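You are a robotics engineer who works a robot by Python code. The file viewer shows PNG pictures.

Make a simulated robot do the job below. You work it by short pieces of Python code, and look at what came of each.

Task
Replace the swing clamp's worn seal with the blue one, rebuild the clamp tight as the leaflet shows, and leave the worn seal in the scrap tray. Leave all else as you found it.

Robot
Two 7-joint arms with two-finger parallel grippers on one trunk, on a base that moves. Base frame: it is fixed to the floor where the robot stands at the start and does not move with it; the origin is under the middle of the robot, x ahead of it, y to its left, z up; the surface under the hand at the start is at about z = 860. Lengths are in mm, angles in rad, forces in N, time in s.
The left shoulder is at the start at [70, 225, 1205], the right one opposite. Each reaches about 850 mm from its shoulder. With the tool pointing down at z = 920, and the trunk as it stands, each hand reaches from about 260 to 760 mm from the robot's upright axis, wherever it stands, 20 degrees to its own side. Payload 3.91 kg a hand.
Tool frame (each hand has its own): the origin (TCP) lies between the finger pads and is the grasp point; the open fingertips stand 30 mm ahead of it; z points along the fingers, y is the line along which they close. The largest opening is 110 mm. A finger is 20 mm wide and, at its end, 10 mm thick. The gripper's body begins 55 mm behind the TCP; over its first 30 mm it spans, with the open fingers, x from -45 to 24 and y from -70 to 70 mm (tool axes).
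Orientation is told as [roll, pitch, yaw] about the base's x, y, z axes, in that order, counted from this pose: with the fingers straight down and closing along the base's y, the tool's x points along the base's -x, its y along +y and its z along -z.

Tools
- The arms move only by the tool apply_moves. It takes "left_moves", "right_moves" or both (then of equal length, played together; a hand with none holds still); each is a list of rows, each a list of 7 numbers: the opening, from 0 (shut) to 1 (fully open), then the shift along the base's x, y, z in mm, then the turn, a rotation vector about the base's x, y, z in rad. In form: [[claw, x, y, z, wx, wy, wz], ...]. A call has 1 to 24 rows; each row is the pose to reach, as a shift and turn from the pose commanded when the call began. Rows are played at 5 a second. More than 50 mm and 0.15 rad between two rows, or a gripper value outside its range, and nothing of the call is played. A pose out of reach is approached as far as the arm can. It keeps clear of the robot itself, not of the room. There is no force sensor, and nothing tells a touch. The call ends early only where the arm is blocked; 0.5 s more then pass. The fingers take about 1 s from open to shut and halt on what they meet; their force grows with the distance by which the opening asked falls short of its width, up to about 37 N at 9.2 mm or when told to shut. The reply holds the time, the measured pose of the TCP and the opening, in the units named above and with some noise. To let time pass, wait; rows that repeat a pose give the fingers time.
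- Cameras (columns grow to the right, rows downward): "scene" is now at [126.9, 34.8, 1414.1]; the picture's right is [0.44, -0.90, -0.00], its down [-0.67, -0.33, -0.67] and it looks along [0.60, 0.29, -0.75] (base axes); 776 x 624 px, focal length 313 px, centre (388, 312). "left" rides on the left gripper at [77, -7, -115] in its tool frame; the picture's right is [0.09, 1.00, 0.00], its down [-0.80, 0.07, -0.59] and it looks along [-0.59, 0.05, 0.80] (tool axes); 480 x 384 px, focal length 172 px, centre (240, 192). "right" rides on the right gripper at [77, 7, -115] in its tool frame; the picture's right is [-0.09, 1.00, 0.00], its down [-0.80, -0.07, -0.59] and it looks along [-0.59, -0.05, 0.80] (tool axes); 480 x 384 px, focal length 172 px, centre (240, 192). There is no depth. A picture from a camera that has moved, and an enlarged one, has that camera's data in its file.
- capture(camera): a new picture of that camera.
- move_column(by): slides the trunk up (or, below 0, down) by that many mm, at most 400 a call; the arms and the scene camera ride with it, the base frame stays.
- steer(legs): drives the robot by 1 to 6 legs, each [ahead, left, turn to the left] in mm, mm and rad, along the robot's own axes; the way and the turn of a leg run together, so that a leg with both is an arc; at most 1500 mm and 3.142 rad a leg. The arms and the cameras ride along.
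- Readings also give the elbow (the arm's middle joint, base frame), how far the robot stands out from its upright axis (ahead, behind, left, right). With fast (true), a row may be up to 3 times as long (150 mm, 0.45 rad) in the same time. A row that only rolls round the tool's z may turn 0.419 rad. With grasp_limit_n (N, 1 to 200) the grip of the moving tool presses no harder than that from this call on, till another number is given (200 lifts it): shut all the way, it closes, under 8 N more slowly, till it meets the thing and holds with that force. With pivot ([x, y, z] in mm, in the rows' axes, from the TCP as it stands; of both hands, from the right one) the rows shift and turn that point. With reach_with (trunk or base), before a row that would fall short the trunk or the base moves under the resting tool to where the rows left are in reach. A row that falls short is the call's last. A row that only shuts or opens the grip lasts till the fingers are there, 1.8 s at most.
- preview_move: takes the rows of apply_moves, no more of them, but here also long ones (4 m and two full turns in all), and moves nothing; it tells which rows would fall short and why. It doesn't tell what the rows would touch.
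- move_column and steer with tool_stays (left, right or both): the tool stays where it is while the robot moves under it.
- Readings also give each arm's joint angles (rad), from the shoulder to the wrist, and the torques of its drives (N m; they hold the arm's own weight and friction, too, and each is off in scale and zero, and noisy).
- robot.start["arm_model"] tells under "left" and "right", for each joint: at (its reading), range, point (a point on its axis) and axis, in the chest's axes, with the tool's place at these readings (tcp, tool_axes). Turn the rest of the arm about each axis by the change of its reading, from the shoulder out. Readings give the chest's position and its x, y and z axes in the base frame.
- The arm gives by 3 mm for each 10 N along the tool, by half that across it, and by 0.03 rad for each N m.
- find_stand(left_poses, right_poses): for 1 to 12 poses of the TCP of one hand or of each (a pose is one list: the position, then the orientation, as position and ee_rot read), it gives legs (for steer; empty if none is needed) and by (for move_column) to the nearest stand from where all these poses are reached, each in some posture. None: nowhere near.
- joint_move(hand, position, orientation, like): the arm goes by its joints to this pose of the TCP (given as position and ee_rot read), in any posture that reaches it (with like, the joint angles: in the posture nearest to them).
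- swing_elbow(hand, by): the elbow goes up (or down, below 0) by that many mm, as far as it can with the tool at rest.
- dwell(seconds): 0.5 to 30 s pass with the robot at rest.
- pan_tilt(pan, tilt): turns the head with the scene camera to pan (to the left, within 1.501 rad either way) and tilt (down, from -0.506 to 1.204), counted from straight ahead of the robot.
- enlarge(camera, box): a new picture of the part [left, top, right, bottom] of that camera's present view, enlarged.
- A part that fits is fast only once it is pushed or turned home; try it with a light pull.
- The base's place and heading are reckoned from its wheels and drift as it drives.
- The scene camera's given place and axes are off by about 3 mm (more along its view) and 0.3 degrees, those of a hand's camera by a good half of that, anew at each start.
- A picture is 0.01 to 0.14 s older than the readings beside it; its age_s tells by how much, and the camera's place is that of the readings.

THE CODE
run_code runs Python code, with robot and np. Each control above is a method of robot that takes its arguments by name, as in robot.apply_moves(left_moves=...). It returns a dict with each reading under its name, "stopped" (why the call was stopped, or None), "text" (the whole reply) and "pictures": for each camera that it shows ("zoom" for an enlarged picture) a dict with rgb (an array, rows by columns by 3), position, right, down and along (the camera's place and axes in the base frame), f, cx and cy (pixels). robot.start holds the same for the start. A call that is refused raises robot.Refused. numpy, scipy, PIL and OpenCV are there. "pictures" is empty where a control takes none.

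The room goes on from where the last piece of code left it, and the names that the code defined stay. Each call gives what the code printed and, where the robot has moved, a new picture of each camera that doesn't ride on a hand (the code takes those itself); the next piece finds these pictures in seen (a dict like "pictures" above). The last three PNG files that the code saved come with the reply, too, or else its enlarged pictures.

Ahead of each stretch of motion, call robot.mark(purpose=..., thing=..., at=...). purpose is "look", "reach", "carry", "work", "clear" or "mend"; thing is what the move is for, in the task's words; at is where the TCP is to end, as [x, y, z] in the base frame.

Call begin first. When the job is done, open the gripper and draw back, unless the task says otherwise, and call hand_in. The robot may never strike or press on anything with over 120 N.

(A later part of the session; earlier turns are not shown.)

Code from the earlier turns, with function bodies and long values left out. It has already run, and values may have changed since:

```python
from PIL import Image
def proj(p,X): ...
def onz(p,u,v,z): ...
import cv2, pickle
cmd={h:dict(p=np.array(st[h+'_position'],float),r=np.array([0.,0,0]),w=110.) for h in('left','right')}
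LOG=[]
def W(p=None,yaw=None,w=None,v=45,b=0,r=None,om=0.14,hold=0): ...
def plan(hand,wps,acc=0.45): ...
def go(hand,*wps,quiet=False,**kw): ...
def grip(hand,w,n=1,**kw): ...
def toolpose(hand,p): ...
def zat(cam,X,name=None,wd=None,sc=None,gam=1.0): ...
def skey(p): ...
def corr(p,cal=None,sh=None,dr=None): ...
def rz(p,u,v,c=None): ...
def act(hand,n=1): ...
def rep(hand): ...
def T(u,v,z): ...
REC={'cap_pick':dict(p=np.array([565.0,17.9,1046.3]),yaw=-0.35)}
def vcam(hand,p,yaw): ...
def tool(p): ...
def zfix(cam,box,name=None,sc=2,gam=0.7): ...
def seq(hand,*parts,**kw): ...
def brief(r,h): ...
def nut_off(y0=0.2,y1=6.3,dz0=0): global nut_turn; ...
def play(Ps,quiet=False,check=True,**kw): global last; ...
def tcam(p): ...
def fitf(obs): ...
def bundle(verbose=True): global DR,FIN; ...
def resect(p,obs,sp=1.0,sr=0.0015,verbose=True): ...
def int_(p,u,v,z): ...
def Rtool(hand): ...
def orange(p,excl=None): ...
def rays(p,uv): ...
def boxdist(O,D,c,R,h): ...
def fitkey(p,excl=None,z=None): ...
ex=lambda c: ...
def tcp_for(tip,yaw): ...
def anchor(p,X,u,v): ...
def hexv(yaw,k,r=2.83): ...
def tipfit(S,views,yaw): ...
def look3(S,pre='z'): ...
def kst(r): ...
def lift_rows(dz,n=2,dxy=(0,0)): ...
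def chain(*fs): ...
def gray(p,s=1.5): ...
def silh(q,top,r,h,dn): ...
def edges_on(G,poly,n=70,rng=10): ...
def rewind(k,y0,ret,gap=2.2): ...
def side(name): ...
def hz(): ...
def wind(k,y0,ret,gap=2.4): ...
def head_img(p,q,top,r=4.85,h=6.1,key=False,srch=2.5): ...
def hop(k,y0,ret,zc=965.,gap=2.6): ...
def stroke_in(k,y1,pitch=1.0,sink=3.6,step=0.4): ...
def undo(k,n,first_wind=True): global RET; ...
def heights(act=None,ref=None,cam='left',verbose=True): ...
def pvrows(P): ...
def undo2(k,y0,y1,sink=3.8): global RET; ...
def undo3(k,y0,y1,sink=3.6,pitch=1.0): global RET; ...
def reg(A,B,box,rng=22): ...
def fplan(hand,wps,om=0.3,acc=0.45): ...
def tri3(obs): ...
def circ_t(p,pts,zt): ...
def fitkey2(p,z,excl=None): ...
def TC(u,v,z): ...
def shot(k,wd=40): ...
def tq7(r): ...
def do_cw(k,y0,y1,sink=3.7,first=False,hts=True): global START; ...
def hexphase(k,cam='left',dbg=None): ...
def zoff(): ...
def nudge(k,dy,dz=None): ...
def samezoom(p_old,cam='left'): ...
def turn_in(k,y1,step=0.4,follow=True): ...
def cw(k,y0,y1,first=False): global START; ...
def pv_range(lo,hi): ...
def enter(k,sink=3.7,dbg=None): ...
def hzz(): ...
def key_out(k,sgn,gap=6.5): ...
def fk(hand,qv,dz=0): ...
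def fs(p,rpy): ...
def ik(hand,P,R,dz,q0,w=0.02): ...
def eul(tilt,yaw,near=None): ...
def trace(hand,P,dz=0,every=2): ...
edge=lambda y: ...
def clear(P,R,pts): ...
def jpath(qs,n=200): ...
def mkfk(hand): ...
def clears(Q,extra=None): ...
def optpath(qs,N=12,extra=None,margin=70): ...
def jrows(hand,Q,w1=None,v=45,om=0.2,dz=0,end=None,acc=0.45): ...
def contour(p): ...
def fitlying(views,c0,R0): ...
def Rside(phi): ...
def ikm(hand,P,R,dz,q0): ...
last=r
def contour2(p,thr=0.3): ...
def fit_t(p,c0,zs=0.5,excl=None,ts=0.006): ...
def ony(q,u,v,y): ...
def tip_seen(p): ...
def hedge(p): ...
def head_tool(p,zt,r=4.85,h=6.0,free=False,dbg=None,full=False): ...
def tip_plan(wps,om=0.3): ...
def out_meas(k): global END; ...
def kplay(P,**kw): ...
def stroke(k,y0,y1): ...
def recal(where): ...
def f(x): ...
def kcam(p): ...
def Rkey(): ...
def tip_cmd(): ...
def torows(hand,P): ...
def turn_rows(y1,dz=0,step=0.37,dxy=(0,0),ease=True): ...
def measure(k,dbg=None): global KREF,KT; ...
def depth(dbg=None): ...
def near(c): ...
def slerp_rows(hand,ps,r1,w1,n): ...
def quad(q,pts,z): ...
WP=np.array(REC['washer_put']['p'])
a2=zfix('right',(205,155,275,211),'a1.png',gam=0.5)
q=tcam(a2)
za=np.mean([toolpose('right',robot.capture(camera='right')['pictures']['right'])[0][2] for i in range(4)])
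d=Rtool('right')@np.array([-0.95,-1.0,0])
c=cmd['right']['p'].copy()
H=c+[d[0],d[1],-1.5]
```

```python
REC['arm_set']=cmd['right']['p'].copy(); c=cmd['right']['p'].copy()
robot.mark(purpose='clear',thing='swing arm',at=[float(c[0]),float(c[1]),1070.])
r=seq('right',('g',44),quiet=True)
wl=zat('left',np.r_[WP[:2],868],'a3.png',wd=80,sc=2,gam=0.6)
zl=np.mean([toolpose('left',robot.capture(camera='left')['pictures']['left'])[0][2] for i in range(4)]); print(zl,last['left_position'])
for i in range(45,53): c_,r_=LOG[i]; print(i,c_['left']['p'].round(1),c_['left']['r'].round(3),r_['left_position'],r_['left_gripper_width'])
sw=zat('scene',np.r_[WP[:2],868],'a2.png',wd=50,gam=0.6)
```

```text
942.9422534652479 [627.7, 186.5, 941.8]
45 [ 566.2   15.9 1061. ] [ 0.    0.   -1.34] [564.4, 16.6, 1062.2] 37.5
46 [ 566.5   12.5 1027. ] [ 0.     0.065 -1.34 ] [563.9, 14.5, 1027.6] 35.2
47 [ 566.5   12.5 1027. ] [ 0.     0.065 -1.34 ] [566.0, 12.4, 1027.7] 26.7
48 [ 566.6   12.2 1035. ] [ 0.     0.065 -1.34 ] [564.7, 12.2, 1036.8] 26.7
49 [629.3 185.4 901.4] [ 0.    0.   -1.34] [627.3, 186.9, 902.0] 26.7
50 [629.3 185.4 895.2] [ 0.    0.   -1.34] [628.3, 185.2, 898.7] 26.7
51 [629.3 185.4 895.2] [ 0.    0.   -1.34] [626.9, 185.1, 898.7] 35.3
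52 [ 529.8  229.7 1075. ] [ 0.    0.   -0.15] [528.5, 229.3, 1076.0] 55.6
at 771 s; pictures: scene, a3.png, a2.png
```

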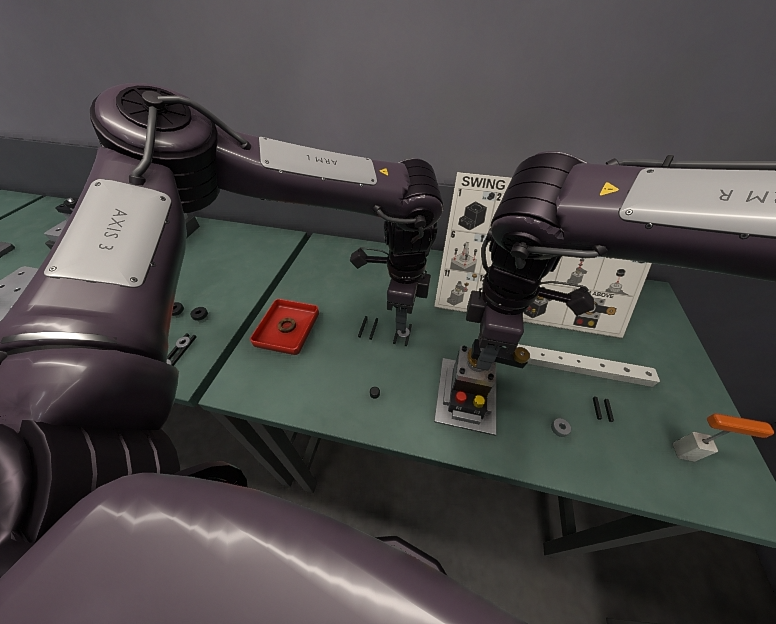

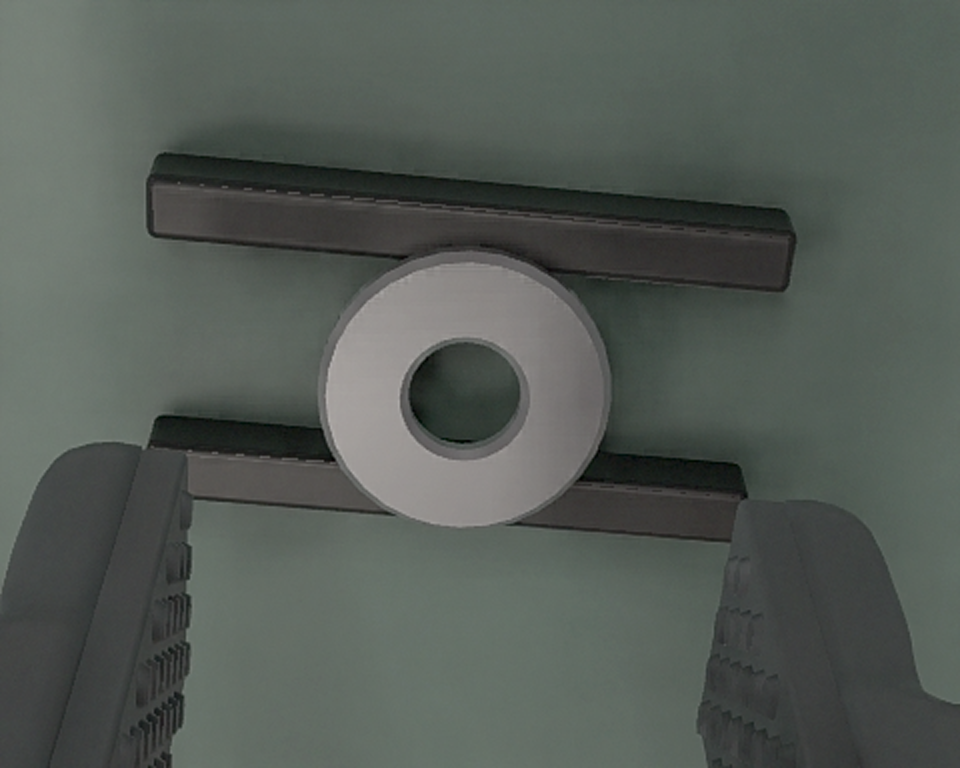

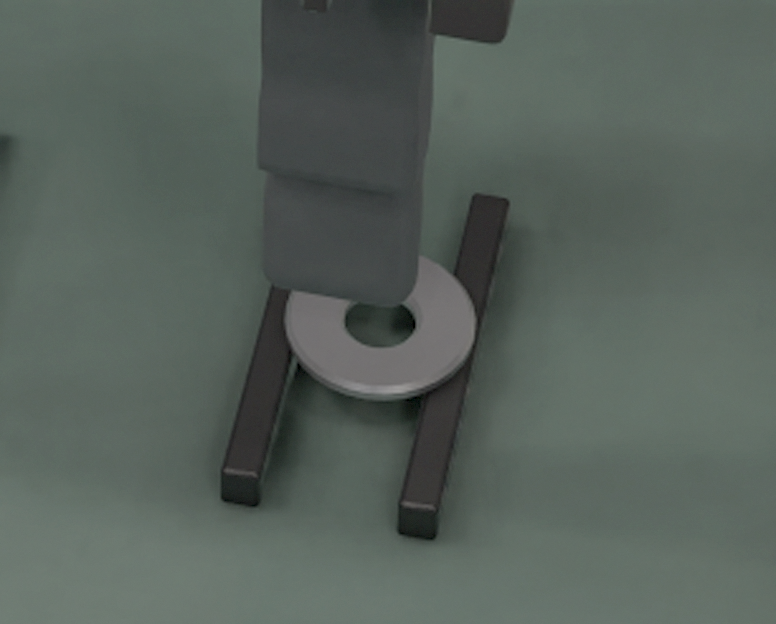

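```python
qs=corr(sw,sh=np.zeros(6))
for top,bot in (((240,471),(240,502)),((420,506),(418,537))):
    B_=onz(qs,*bot,860); zs=np.arange(860,875,0.1); e=[np.linalg.norm(proj(qs,np.r_[B_[:2],z])-top) for z in zs]; print('rail top',zs[np.argmin(e)].round(1),B_.round(1))
q=tcam(wl); zl=942.7
for zr in (867.,868.):
    print(zr,[onz(q,u,v,zl-zr).round(2)[:2].tolist() for u,v in [(150,237),(787,292),(150,446),(745,492),(147,176),(797,232)]])
    print('  outer',circ_t(wl,[(318,388),(611,392),(465,527),(468,249)],zl-zr-2.2),'inner',circ_t(wl,[(400,398),(530,401),(465,337),(465,461)],zl-zr-2.8))
```

```text
rail top 867.5 [596.5 192.  860. ]
rail top 867.5 [602.3 166.4 860. ]
867.0 [[8.9, -29.12], [9.07, 30.57], [-11.91, -29.09], [-11.5, 30.19], [14.48, -29.4], [14.75, 30.44]]
  outer (array([-2.8 ,  1.2 , 14.03]), np.float64(0.0)) inner (array([-3.18,  1.28,  6.25]), np.float64(0.02))
868.0 [[9.25, -29.0], [9.43, 30.37], [-11.45, -28.97], [-11.04, 29.99], [14.8, -29.28], [15.08, 30.24]]
  outer (array([-2.38,  1.16, 13.96]), np.float64(0.0)) inner (array([-2.75,  1.24,  6.21]), np.float64(0.02))
at 771 s; pictures: none, as the robot has not moved
```

```python
NP=np.array(REC['nut_put']['p']); c=cmd['right']['p'].copy()
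d=Rtool('left')@np.array([-1.3,1.2,0]); GP=np.r_[cmd['left']['p'][:2]+d[:2],895.2]
PRn=fplan('right',[W(c+[0,0,30],v=25),W(c+[0,-4,62],yaw=1.95,b=14),W((NP[0]+1,NP[1]+30,1065),yaw=4.4,b=60),W((NP[0],NP[1],940),yaw=6.3,w=44)],om=0.34)
print(len(PRn)); print(PRn[:,[0,1,2,5,6]].round(1)); print(pvrows(PRn))
PLw=plan('left',[W(GP+[0,0,12],w=37,v=4.5),W(GP,w=36,v=2.5)]); print(len(PLw))
```

```text
17
[[ 563.9   13.1 1022.1    1.8   44. ]
 [ 563.9   12.7 1045.9    1.8   44. ]
 [ 563.6    3.9 1072.2    2.    44. ]
 [ 562.8  -13.9 1072.9    2.4   44. ]
 [ 562.   -32.  1071.6    2.7   44. ]
 [ 561.1  -50.2 1070.3    3.    44. ]
 [ 560.3  -68.3 1069.     3.4   44. ]
 [ 559.5  -85.3 1065.9    3.7   44. ]
 [ 558.8 -100.5 1060.1    4.    44. ]
 [ 558.3 -113.8 1051.1    4.4   44. ]
 [ 557.8 -125.  1038.8    4.7   44. ]
 [ 557.4 -133.8 1022.7    5.    44. ]
 [ 557.2 -140.  1002.3    5.4   44. ]
 [ 557.  -145.2  980.5    5.7   44. ]
 [ 556.9 -150.3  959.1    6.    44. ]
 [ 556.7 -153.8  944.8    6.2   44. ]
 [ 556.7 -154.9  940.     6.3   44. ]]
right hand would fall short: row 16, 17 (row 16: joint 3, 7 at its end (1 is at the shoulder); short by 12.0 mm and 0.175 rad; another posture of the arm reaches the last pose; with reach_with the robot looks for a place from which the rows are in reach)
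13
at 771 s; pictures: scene
```

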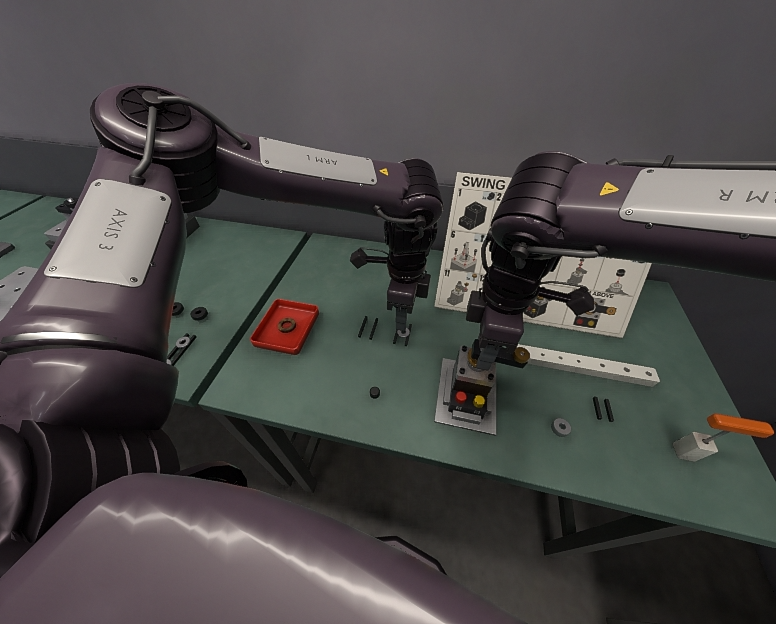

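```python
PRn=fplan('right',[W(c+[0,0,30],v=25),W(c+[0,-4,62],yaw=1.95,b=14),W((NP[0]+1,NP[1]+30,1065),yaw=4.1,b=60),W((NP[0],NP[1],940),yaw=5.7,w=44)],om=0.34)
PLw=plan('left',[W(GP+[0,0,12],w=37,v=4.0),W(GP,w=36,v=2.2)])
robot.mark(purpose='reach',thing='washer',at=[float(x) for x in GP])
r=play({'left':PLw,'right':PRn},fast=True); rep('left')
w1=zfix('left',(195,135,285,207),'a1.png',gam=0.6)
sw=zat('scene',np.r_[WP[:2],868],'a2.png',wd=50,gam=0.6)
s3=zat('scene',(565,0,990),'a3.png',wd=80,gam=0.6)
```

```text
left t 775.1 p [628.5, 185.2, 897.3] d [-2.3  0.8  2.1] rot [0.0, -0.001, -1.34] w 36.2 
   q [1.859, 0.559, -2.176, 1.546, -1.122, 0.251, 1.203] tq [15.43, -0.33, 5.86, -2.36, -0.09, 0.01, 0.02]
right t 775.1 p [556.8, -152.5, 940.3] d [0.1 2.4 0.3] rot [-0.001, 0.0, -0.584] w 44.5 
   q [2.135, 0.476, -2.32, 1.895, -0.979, 0.326, -2.801] tq [15.12, -1.61, 6.79, -2.4, -0.18, -0.07, -0.2]
left cam-TCP [627.7  186.56 896.84] minus cmd [-3.07  2.18  1.64] rp [ 0.2 -0.6] dyaw 1.6
at 775 s; pictures: scene, a1.png, a2.png, a3.png
```

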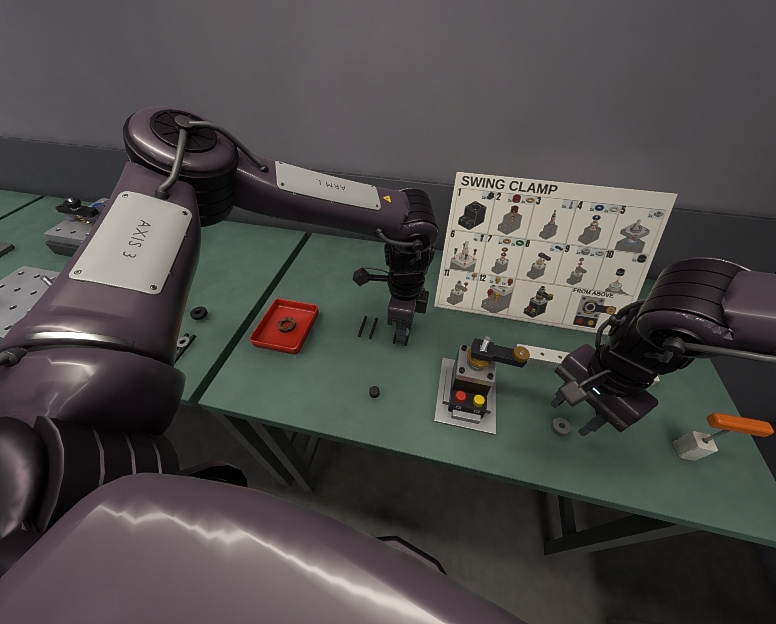

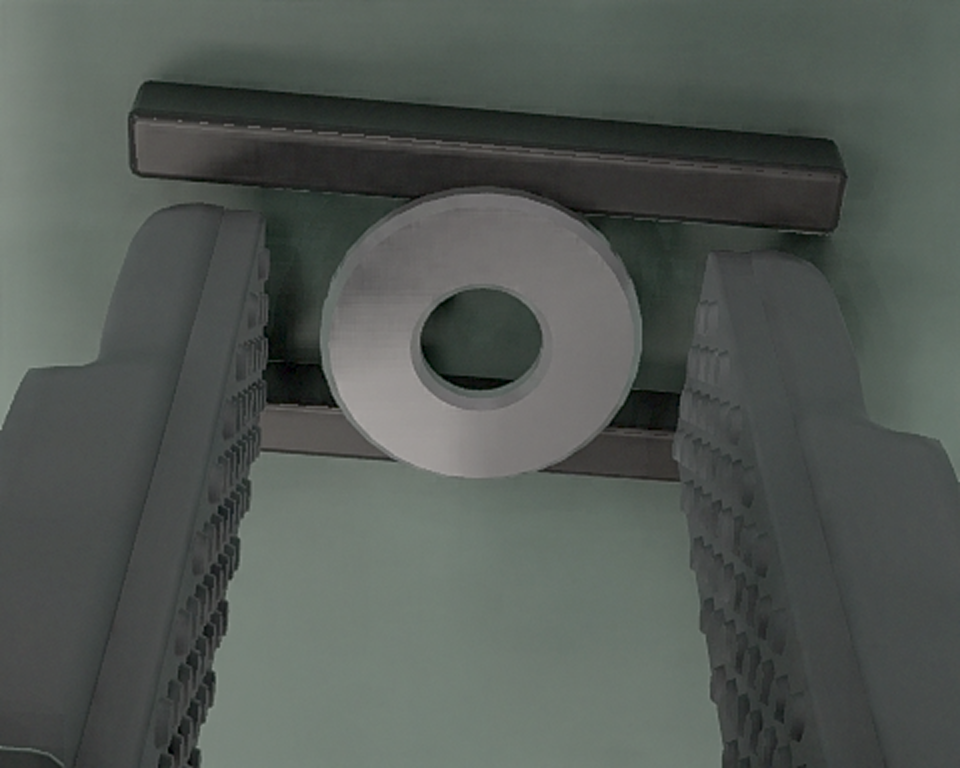

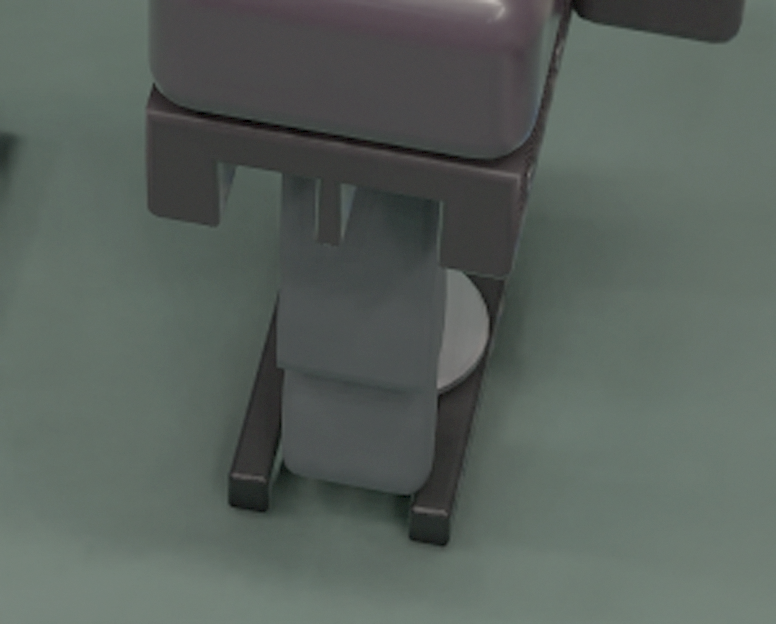

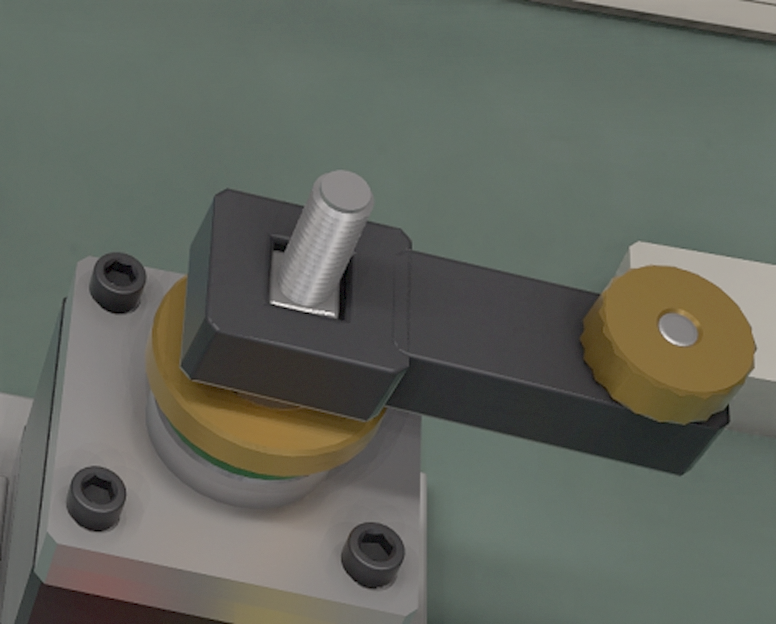

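```python
r=grip('left',0)
if abs(r['left_gripper_width']-26.7)>1.5: raise RuntimeError('grip')
c=cmd['left']['p'].copy()
w1=zfix('left',(195,135,285,207),None,gam=0.6)
HW=np.array([565.0,16.2,1056.0])
robot.mark(purpose='carry',thing='washer',at=[565.,16.,1028.])
r=go('left',W(c+[0,0,14],v=8),W(c+[0,0,45],v=25,b=20),W(c+[-10,-25,180],b=70),W(HW+[0,0,18],b=12),W(HW,v=10)); rep('left')
w2=zfix('left',(205,135,275,191),'a1.png',gam=0.6)
s3=zat('scene',(565,15,1020),'a2.png',wd=50,gam=0.6)
```

```text
left t 775.9 p [628.4, 185.5, 897.3] d [-2.4  1.1  2.1] rot [0.0, -0.003, -1.34] w 26.7 
   q [1.859, 0.56, -2.176, 1.546, -1.121, 0.251, 1.201] tq [15.65, -0.52, 5.77, -2.49, 0.1, -0.18, 0.04]
left t 778.7 p [561.5, 17.1, 1057.9] d [-3.5  0.9  1.9] rot [-0.002, -0.001, -1.34] w 26.7 
   q [2.204, 0.237, -2.005, 1.696, -1.223, 0.572, 1.658] tq [15.59, 2.75, 6.71, -4.83, 0.11, -0.11, 0.03]
left cam-TCP [ 561.86   15.75 1056.57] minus cmd [-3.14 -0.45  0.57] rp [-2.1 -1.1] dyaw 1.7
at 779 s; pictures: scene, a1.png, a2.png
```

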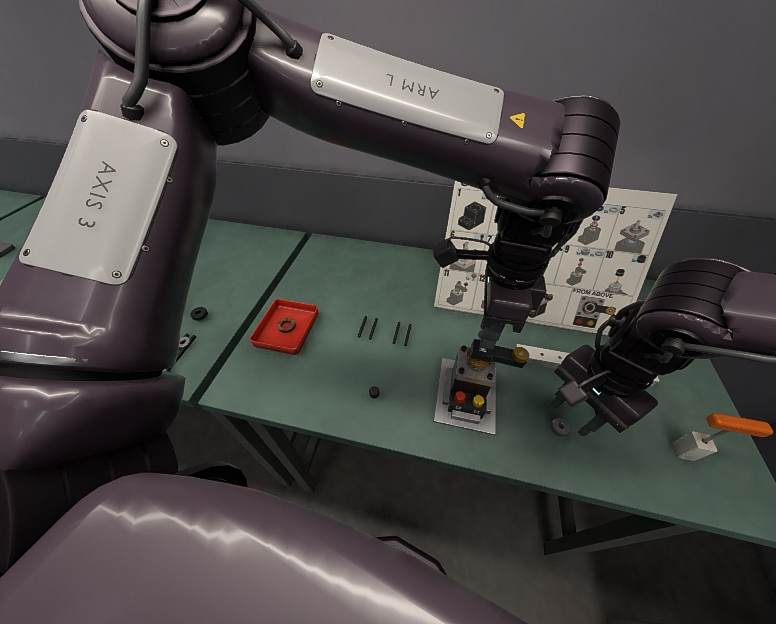

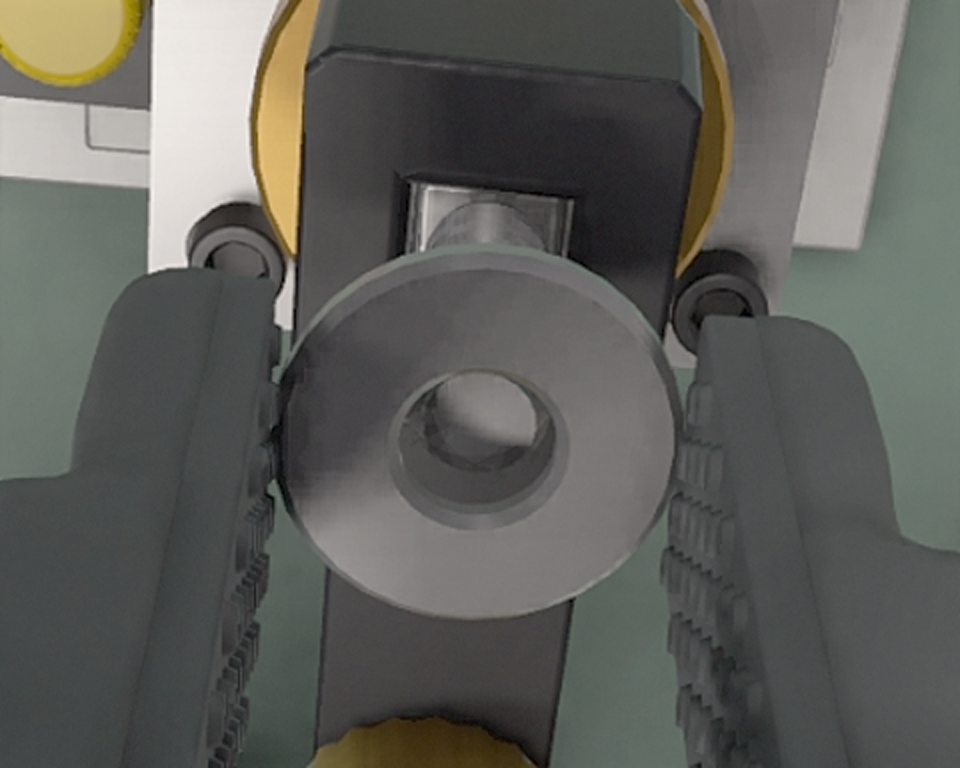

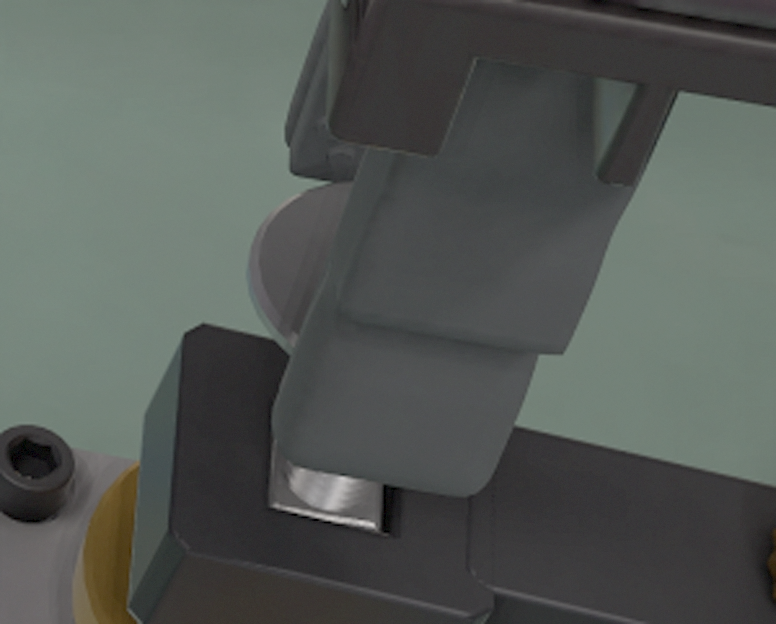

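```python
za=np.mean([toolpose('left',robot.capture(camera='left')['pictures']['left'])[0][2] for i in range(4)]); print(za)
print('washer inner',circ_t(w2,[(389,445),(570,452),(480,365),(478,530)],26.7),'outer',circ_t(w2,[(277,440),(683,445),(475,619),(483,252)],27.3))
print('stud flat',circ_t(w2,[(434,403),(539,412),(487,455),(450,440),(525,442)],za-1022),'chamfer',circ_t(w2,[(424,420),(487,471),(440,452),(530,456)],za-1021.2))
q=tcam(w2); print('square front',[onz(q,u,v,za-995.3).round(2) for u,v in [(412,183),(573,197)]])
im=w2['rgb']; Image.fromarray(np.clip(im[340:560,370:590]*1.3,0,255).astype(np.uint8)).resize((880,880),Image.BICUBIC).save('a1.png')
```

```text
1056.5695459386704
washer inner (array([-0.57,  0.14,  6.19]), np.float64(0.09)) outer (array([-0.57,  0.18, 13.83]), np.float64(0.12))
stud flat (array([-1.55,  0.78,  3.71]), np.float64(0.08)) chamfer (array([-2.5 ,  0.87,  4.5 ]), np.float64(0.01))
square front [array([ 3.47, -5.51, 61.27]), array([ 3.46,  7.12, 61.27])]
at 779 s; pictures: a1.png
```

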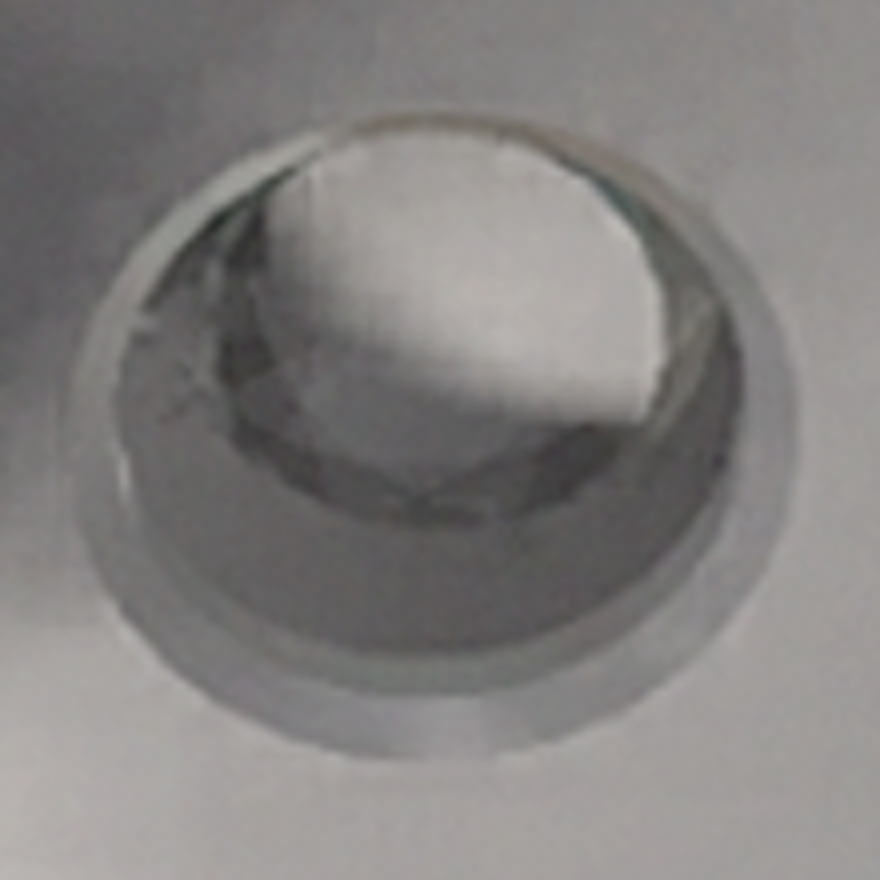

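```python
q=tcam(w2); im=np.clip(w2['rgb']*1.3,0,255).astype(np.uint8); S=3
im=cv2.resize(im[160:560,330:650],None,fx=S,fy=S,interpolation=cv2.INTER_CUBIC)
a_=np.linspace(0,2*np.pi,48)
def drawc(c,r,z,col):
    for u,v in proj(q,np.c_[c[0]+r*np.cos(a_),c[1]+r*np.sin(a_),0*a_+z]): cv2.circle(im,(int((u-330)*S),int((v-160)*S)),2,col,-1)
cs=(-2.2,0.8)
drawc(cs,4.15,za-1022,(255,0,0)); drawc(cs,4.85,za-1021.2,(255,128,0)); drawc(cs,4.85,za-995.5,(0,255,0)); drawc((-0.57,0.16),5.4,28.7,(0,128,255))
Image.fromarray(im).save('a1.png')
rr=robot.capture(camera='right')['pictures']['right']; print(proj(rr,np.array([563,15,1022.])))
```

```text
[2194.533 -373.096]
at 779 s; pictures: a1.png
```

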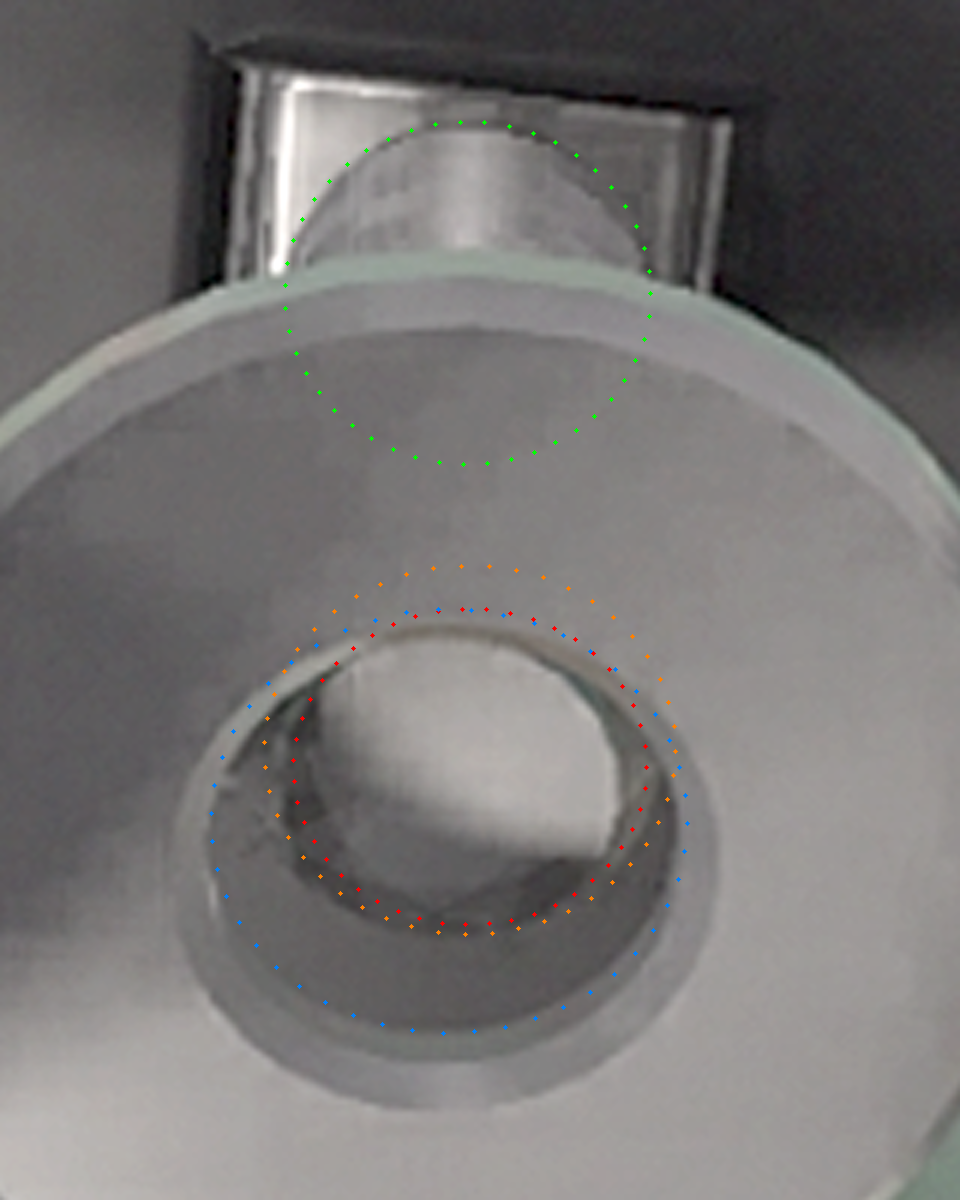

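```python
d=Rtool('left')@np.array([-1.6,0.65,0]); c=cmd['left']['p'].copy(); H=c+[d[0],d[1],-3.4]
r=go('left',W(H,v=2)); rep('left')
w3=zfix('left',(205,135,275,191),None,gam=0.6)
za=np.mean([toolpose('left',robot.capture(camera='left')['pictures']['left'])[0][2] for i in range(4)]); print(za)
def ov(p,cs,name):
    global im
    q=tcam(p); im=np.clip(p['rgb']*1.3,0,255).astype(np.uint8); im=cv2.resize(im[160:560,330:650],None,fx=3,fy=3,interpolation=cv2.INTER_CUBIC)
    for c_,r_,z,col in ((cs,4.6,za-1021.2,(255,128,0)),(cs,4.85,za-995.5,(0,255,0)),((-0.57,0.16),5.4,28.7,(0,128,255))):
        for u,v in proj(q,np.c_[c_[0]+r_*np.cos(a_),c_[1]+r_*np.sin(a_),0*a_+z]): cv2.circle(im,(int((u-330)*3),int((v-160)*3)),2,col,-1)
    Image.fromarray(im).save(name)
ov(w3,(-0.57,0.16),'a1.png')
```

```text
left t 779.6 p [563.6, 16.2, 1054.1] d [-2.4  1.4  1.5] rot [0.0, -0.001, -1.34] w 26.7 
   q [2.196, 0.232, -2.007, 1.691, -1.22, 0.565, 1.658] tq [15.02, 2.73, 6.72, -5.05, 0.07, -0.08, 0.04]
left cam-TCP [ 562.27   14.75 1053.09] minus cmd [-3.73 -0.04  0.49] rp [-0.1 -1.2] dyaw 0.1
1053.0918444801398
at 780 s; pictures: scene, a1.png
```

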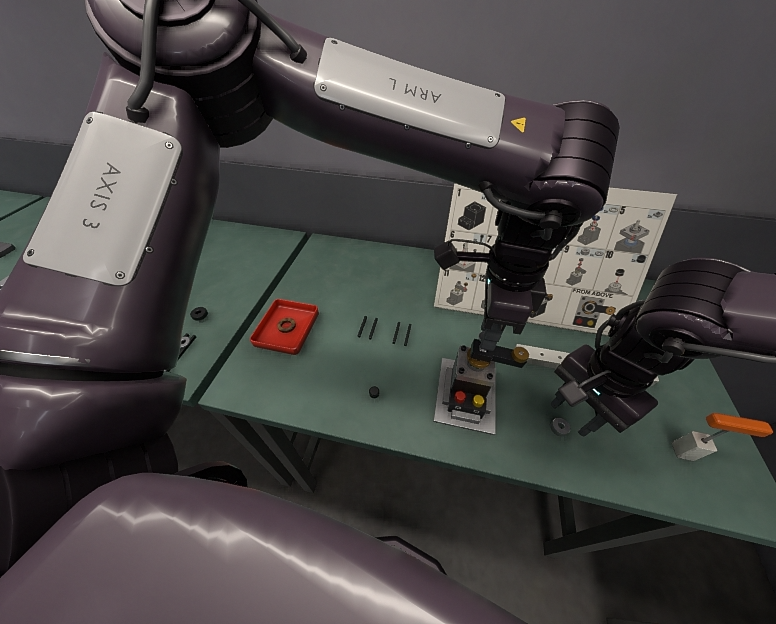

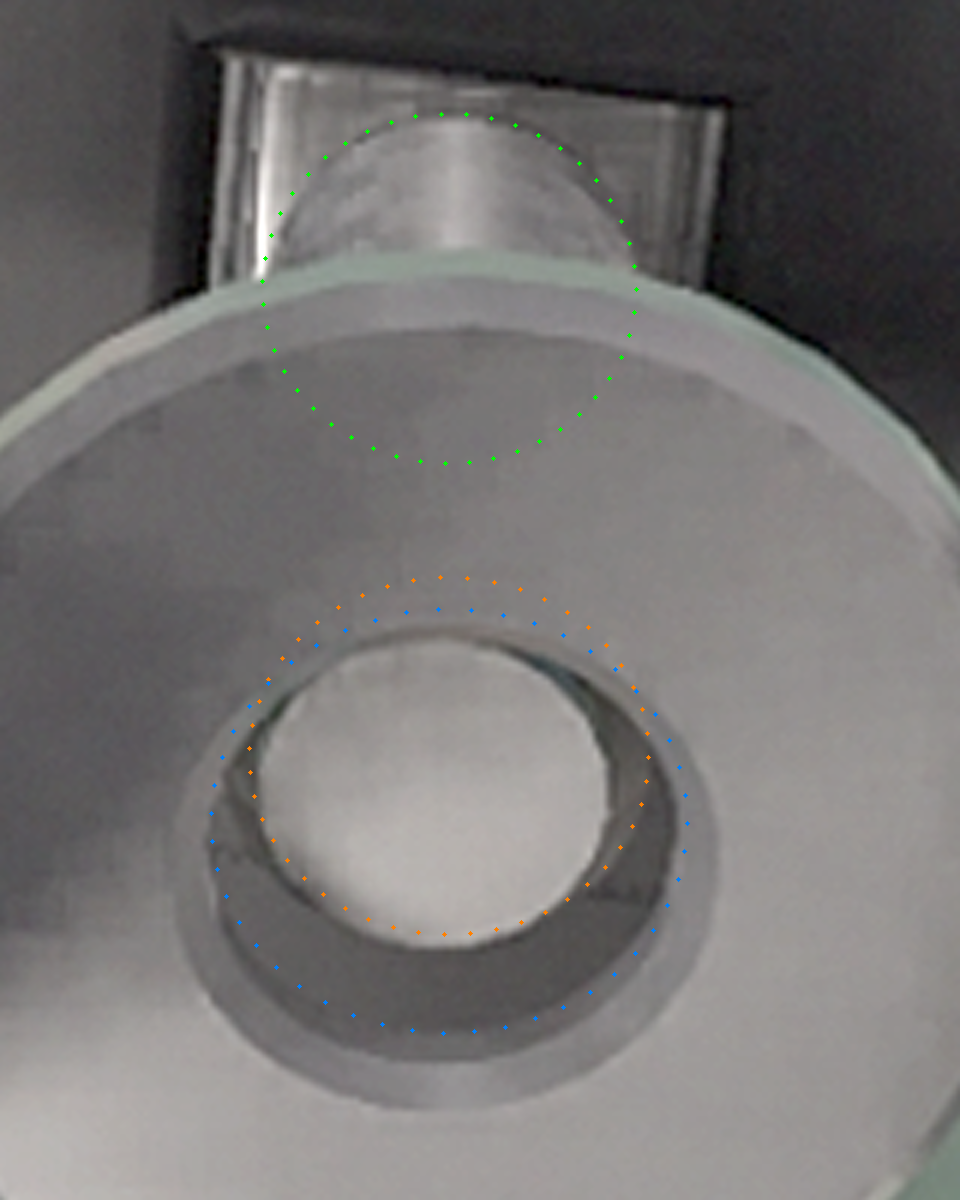

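```python
d=Rtool('left')@np.array([-0.35,-0.22,0]); c=cmd['left']['p'].copy(); H=c+[d[0],d[1],-1.0]
r=go('left',W(H,v=1.2),W(H+[0,0,-6],v=2.5),W(np.r_[H[:2],1027.4],v=6)); rep('left')
w4=zfix('left',(195,135,285,207),'a1.png',gam=0.6)
s3=zat('scene',(565,15,1000),'a2.png',wd=50,gam=0.6)
nr_=zat('right',np.r_[NP[:2],873],'a3.png',wd=70,sc=2,gam=0.6)
```

```text
left t 781.3 p [563.8, 15.5, 1028.3] d [-2.1  1.1  0.9] rot [0.0, 0.001, -1.339] w 26.7 
   q [2.145, 0.229, -2.021, 1.7, -1.192, 0.511, 1.674] tq [15.78, 1.92, 6.93, -4.47, 0.1, -0.08, 0.01]
left cam-TCP [ 563.96   14.11 1027.53] minus cmd [-1.9  -0.29  0.13] rp [-0.5 -0.4] dyaw -0.6
at 781 s; pictures: scene, a1.png, a2.png, a3.png
```

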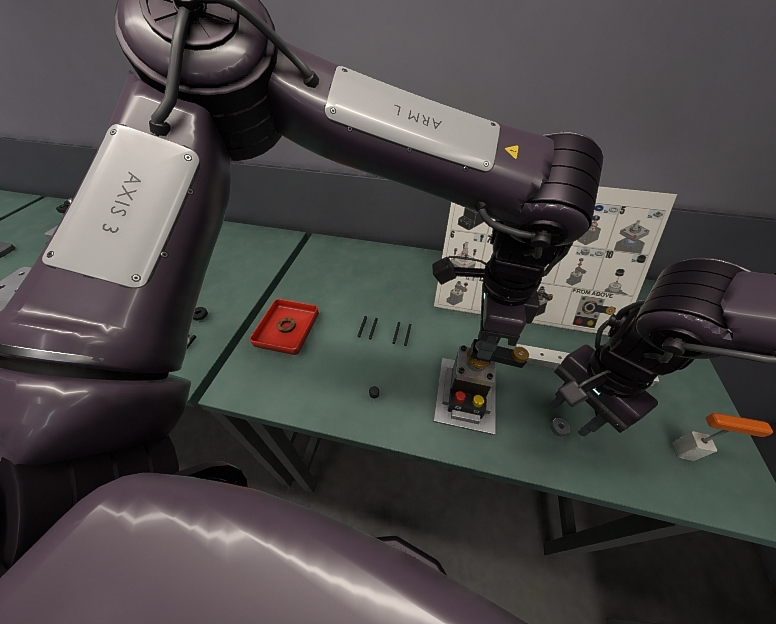

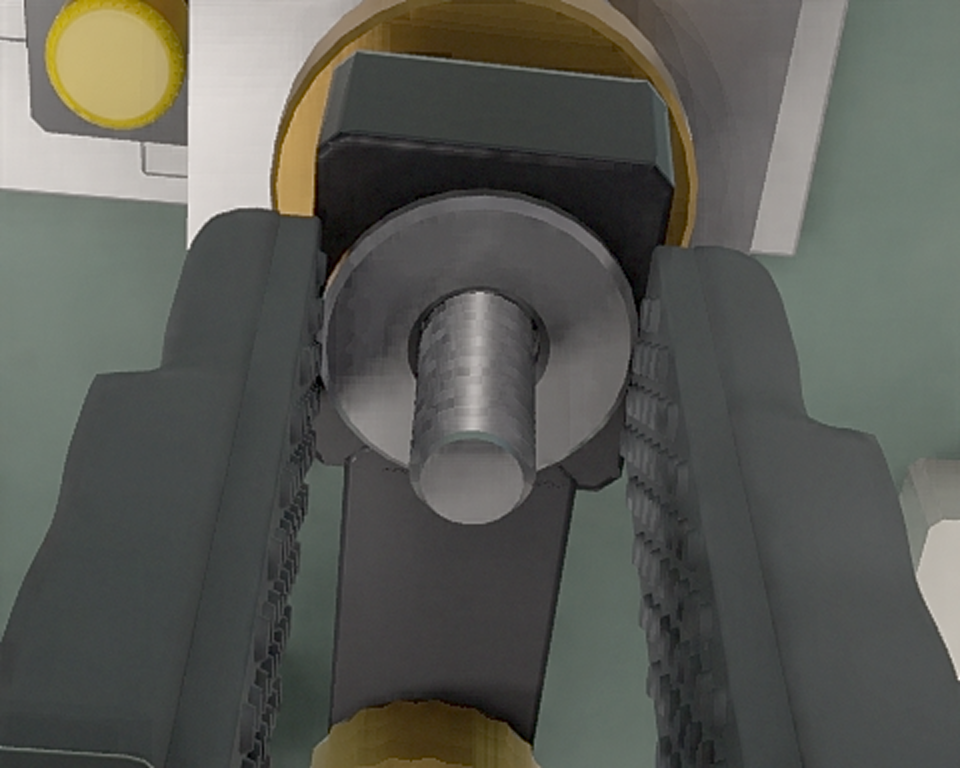

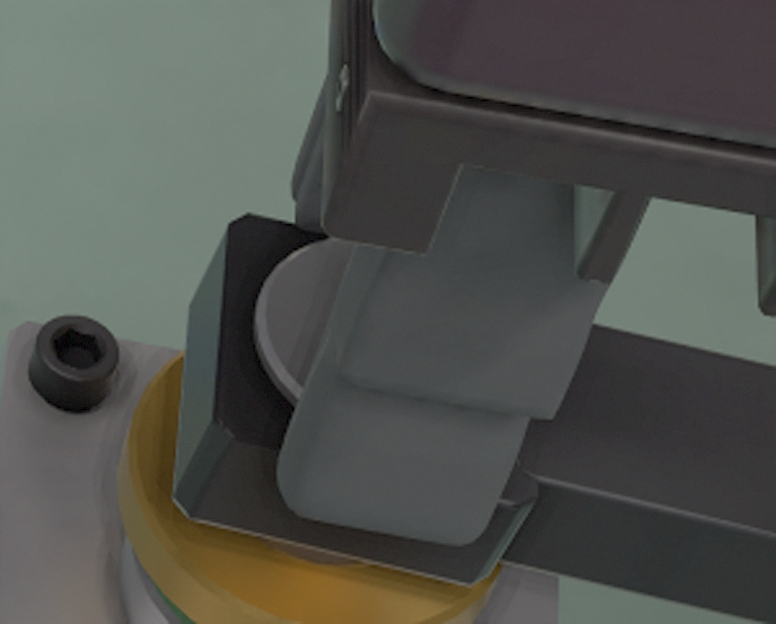

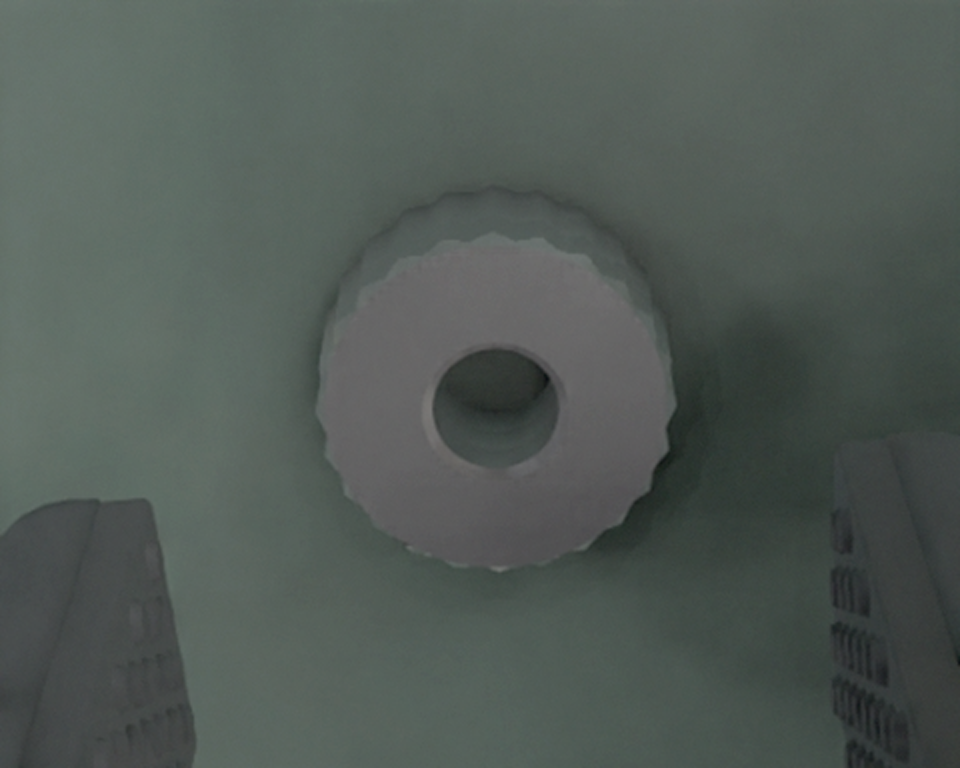

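```python
REC['washer_set']=cmd['left']['p'].copy(); c=cmd['left']['p'].copy()
zr=np.mean([toolpose('right',robot.capture(camera='right')['pictures']['right'])[0][2] for i in range(2)]); print(zr)
n1=circ_t(nr_,[(422,412),(568,408),(495,342),(496,478)],zr-872.7); n2=circ_t(nr_,[(316,411),(677,404),(494,232),(499,571)],zr-872.2); print(n1,n2)
d=Rtool('right')@np.r_[(n1[0][:2]+n2[0][:2])/2,0]; GP=np.r_[cmd['right']['p'][:2]+d[:2],891.0]; print(GP)
for i in list(range(9,16))+list(range(36,43)): c_,r_=LOG[i]; print(i,r_['t'],c_['right']['p'].round(1),c_['right']['r'].round(2),r_['right_position'],r_['right_ee_rot'],r_['right_gripper_width'],r_['right_joint torques'][6])
robot.mark(purpose='clear',thing='washer',at=[520.,227.,1062.])
r=seq('left',('g',38),quiet=True)
robot.mark(purpose='reach',thing='knurled nut',at=[float(x) for x in GP])
PLw=fplan('left',[W(c+[0,0,38],v=22,b=10),W((540,130,1075),yaw=-0.65,b=40),W((520,227.4,1062),yaw=-0.1,w=36)],om=0.2)
PRa=plan('right',[W(GP+[0,0,14],w=42,v=6),W(GP,w=40,v=3.5)]); print(len(PLw),len(PRa))
r=play({'left':PLw,'right':PRa},fast=True)
r=grip('right',0)
n3=zfix('right',(195,135,285,207),'a1.png',gam=0.6)
s3=zat('scene',(565,0,1000),'a2.png',wd=70,gam=0.6)
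l0=zat('left',(563,15,1005),'a3.png',wd=70,gam=0.6)
```

```text
939.5788488230238
(array([-2.87, -0.69,  6.01]), np.float64(0.02)) (array([-2.92, -0.58, 14.93]), np.float64(0.01))
[ 558.768 -157.038  891.   ]
9 26.1 [ 563.5   15.2 1033. ] [0.   0.   0.23] [564.8, 15.5, 1032.5] [0.002, 0.005, 0.227] 43.0 -0.24
10 27.1 [ 563.5   15.2 1033. ] [0.   0.   0.23] [563.6, 15.9, 1033.6] [0.0, 0.004, 0.229] 28.6 -0.26
11 28.7 [ 563.5   15.2 1033.1] [0.   0.   0.63] [564.0, 15.8, 1033.6] [-0.005, 0.0, 0.627] 28.6 -0.39
12 32.5 [ 563.5   15.2 1034.4] [0.   0.   5.93] [562.7, 17.1, 1035.3] [0.009, -0.001, -0.353] 28.6 -0.27
13 36.6 [ 563.5   15.2 1034.4] [0.  0.  0.2] [563.9, 15.0, 1034.6] [0.001, -0.004, 0.2] 38.0 -0.31
14 41.1 [ 563.5   15.2 1035.9] [0.  0.  6.3] [563.9, 17.5, 1035.7] [0.007, 0.0, 0.024] 28.8 -0.26
15 45.6 [ 563.5   15.2 1035.9] [0.  0.  0.2] [563.0, 15.4, 1035.1] [0.0, 0.004, 0.195] 38.0 -0.27
36 139.2 [ 563.5   15.2 1048.4] [0.  0.  6.3] [562.2, 15.3, 1047.6] [0.001, 0.0, 0.02] 28.4 -0.24
37 143.6 [ 563.5   15.2 1048.4] [0.  0.  0.2] [564.1, 16.4, 1048.0] [-0.001, 0.005, 0.201] 38.0 -0.27
38 152.5 [ 563.5   15.2 1049.6] [0.  0.  6.3] [563.7, 15.4, 1049.5] [0.003, 0.004, 0.016] 9.2 -0.32
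39 154.7 [ 563.5   15.2 1037. ] [0.  0.  6.3] [564.3, 15.1, 1035.8] [-0.001, 0.002, 0.014] 28.2 -0.26
40 155.6 [ 563.5   15.2 1047. ] [0.  0.  6.3] [563.8, 16.1, 1047.7] [-0.001, 0.002, 0.014] 28.2 -0.18
41 158.3 [ 556.7 -154.9  891.3] [0.  0.  5.9] [556.8, -155.7, 890.9] [0.002, 0.0, -0.386] 28.2 -0.18
42 159.0 [ 556.7 -154.9  891.3] [0.  0.  5.9] [556.9, -155.5, 891.4] [0.001, 0.0, -0.386] 42.1 -0.2
10 11
left t 786.2 p [517.4, 228.2, 1062.7] d [-2.6  0.8  0.7] rot [-0.002, -0.001, -0.099] w 35.7 
   q [2.429, 0.876, -2.218, 2.065, -1.377, 0.476, 2.534] tq [11.42, -4.79, 7.0, -4.2, 0.09, 0.04, 0.06]
right t 786.2 p [558.9, -155.3, 891.5] d [0.1 1.7 0.5] rot [-0.001, -0.005, -0.584] w 40.6 
   q [2.021, 0.447, -2.36, 1.847, -0.913, 0.234, -2.813] tq [15.9, -1.15, 6.49, -1.52, -0.11, -0.15, -0.24]
right t 786.9 p [558.1, -155.6, 892.1] d [-0.7  1.4  1.1] rot [-0.001, -0.005, -0.584] w 28.9 
   q [2.021, 0.449, -2.36, 1.847, -0.915, 0.236, -2.813] tq [15.14, -2.11, 6.33, -1.83, -0.05, -0.1, -0.24]
at 787 s; pictures: scene, a1.png, a2.png, a3.png
```

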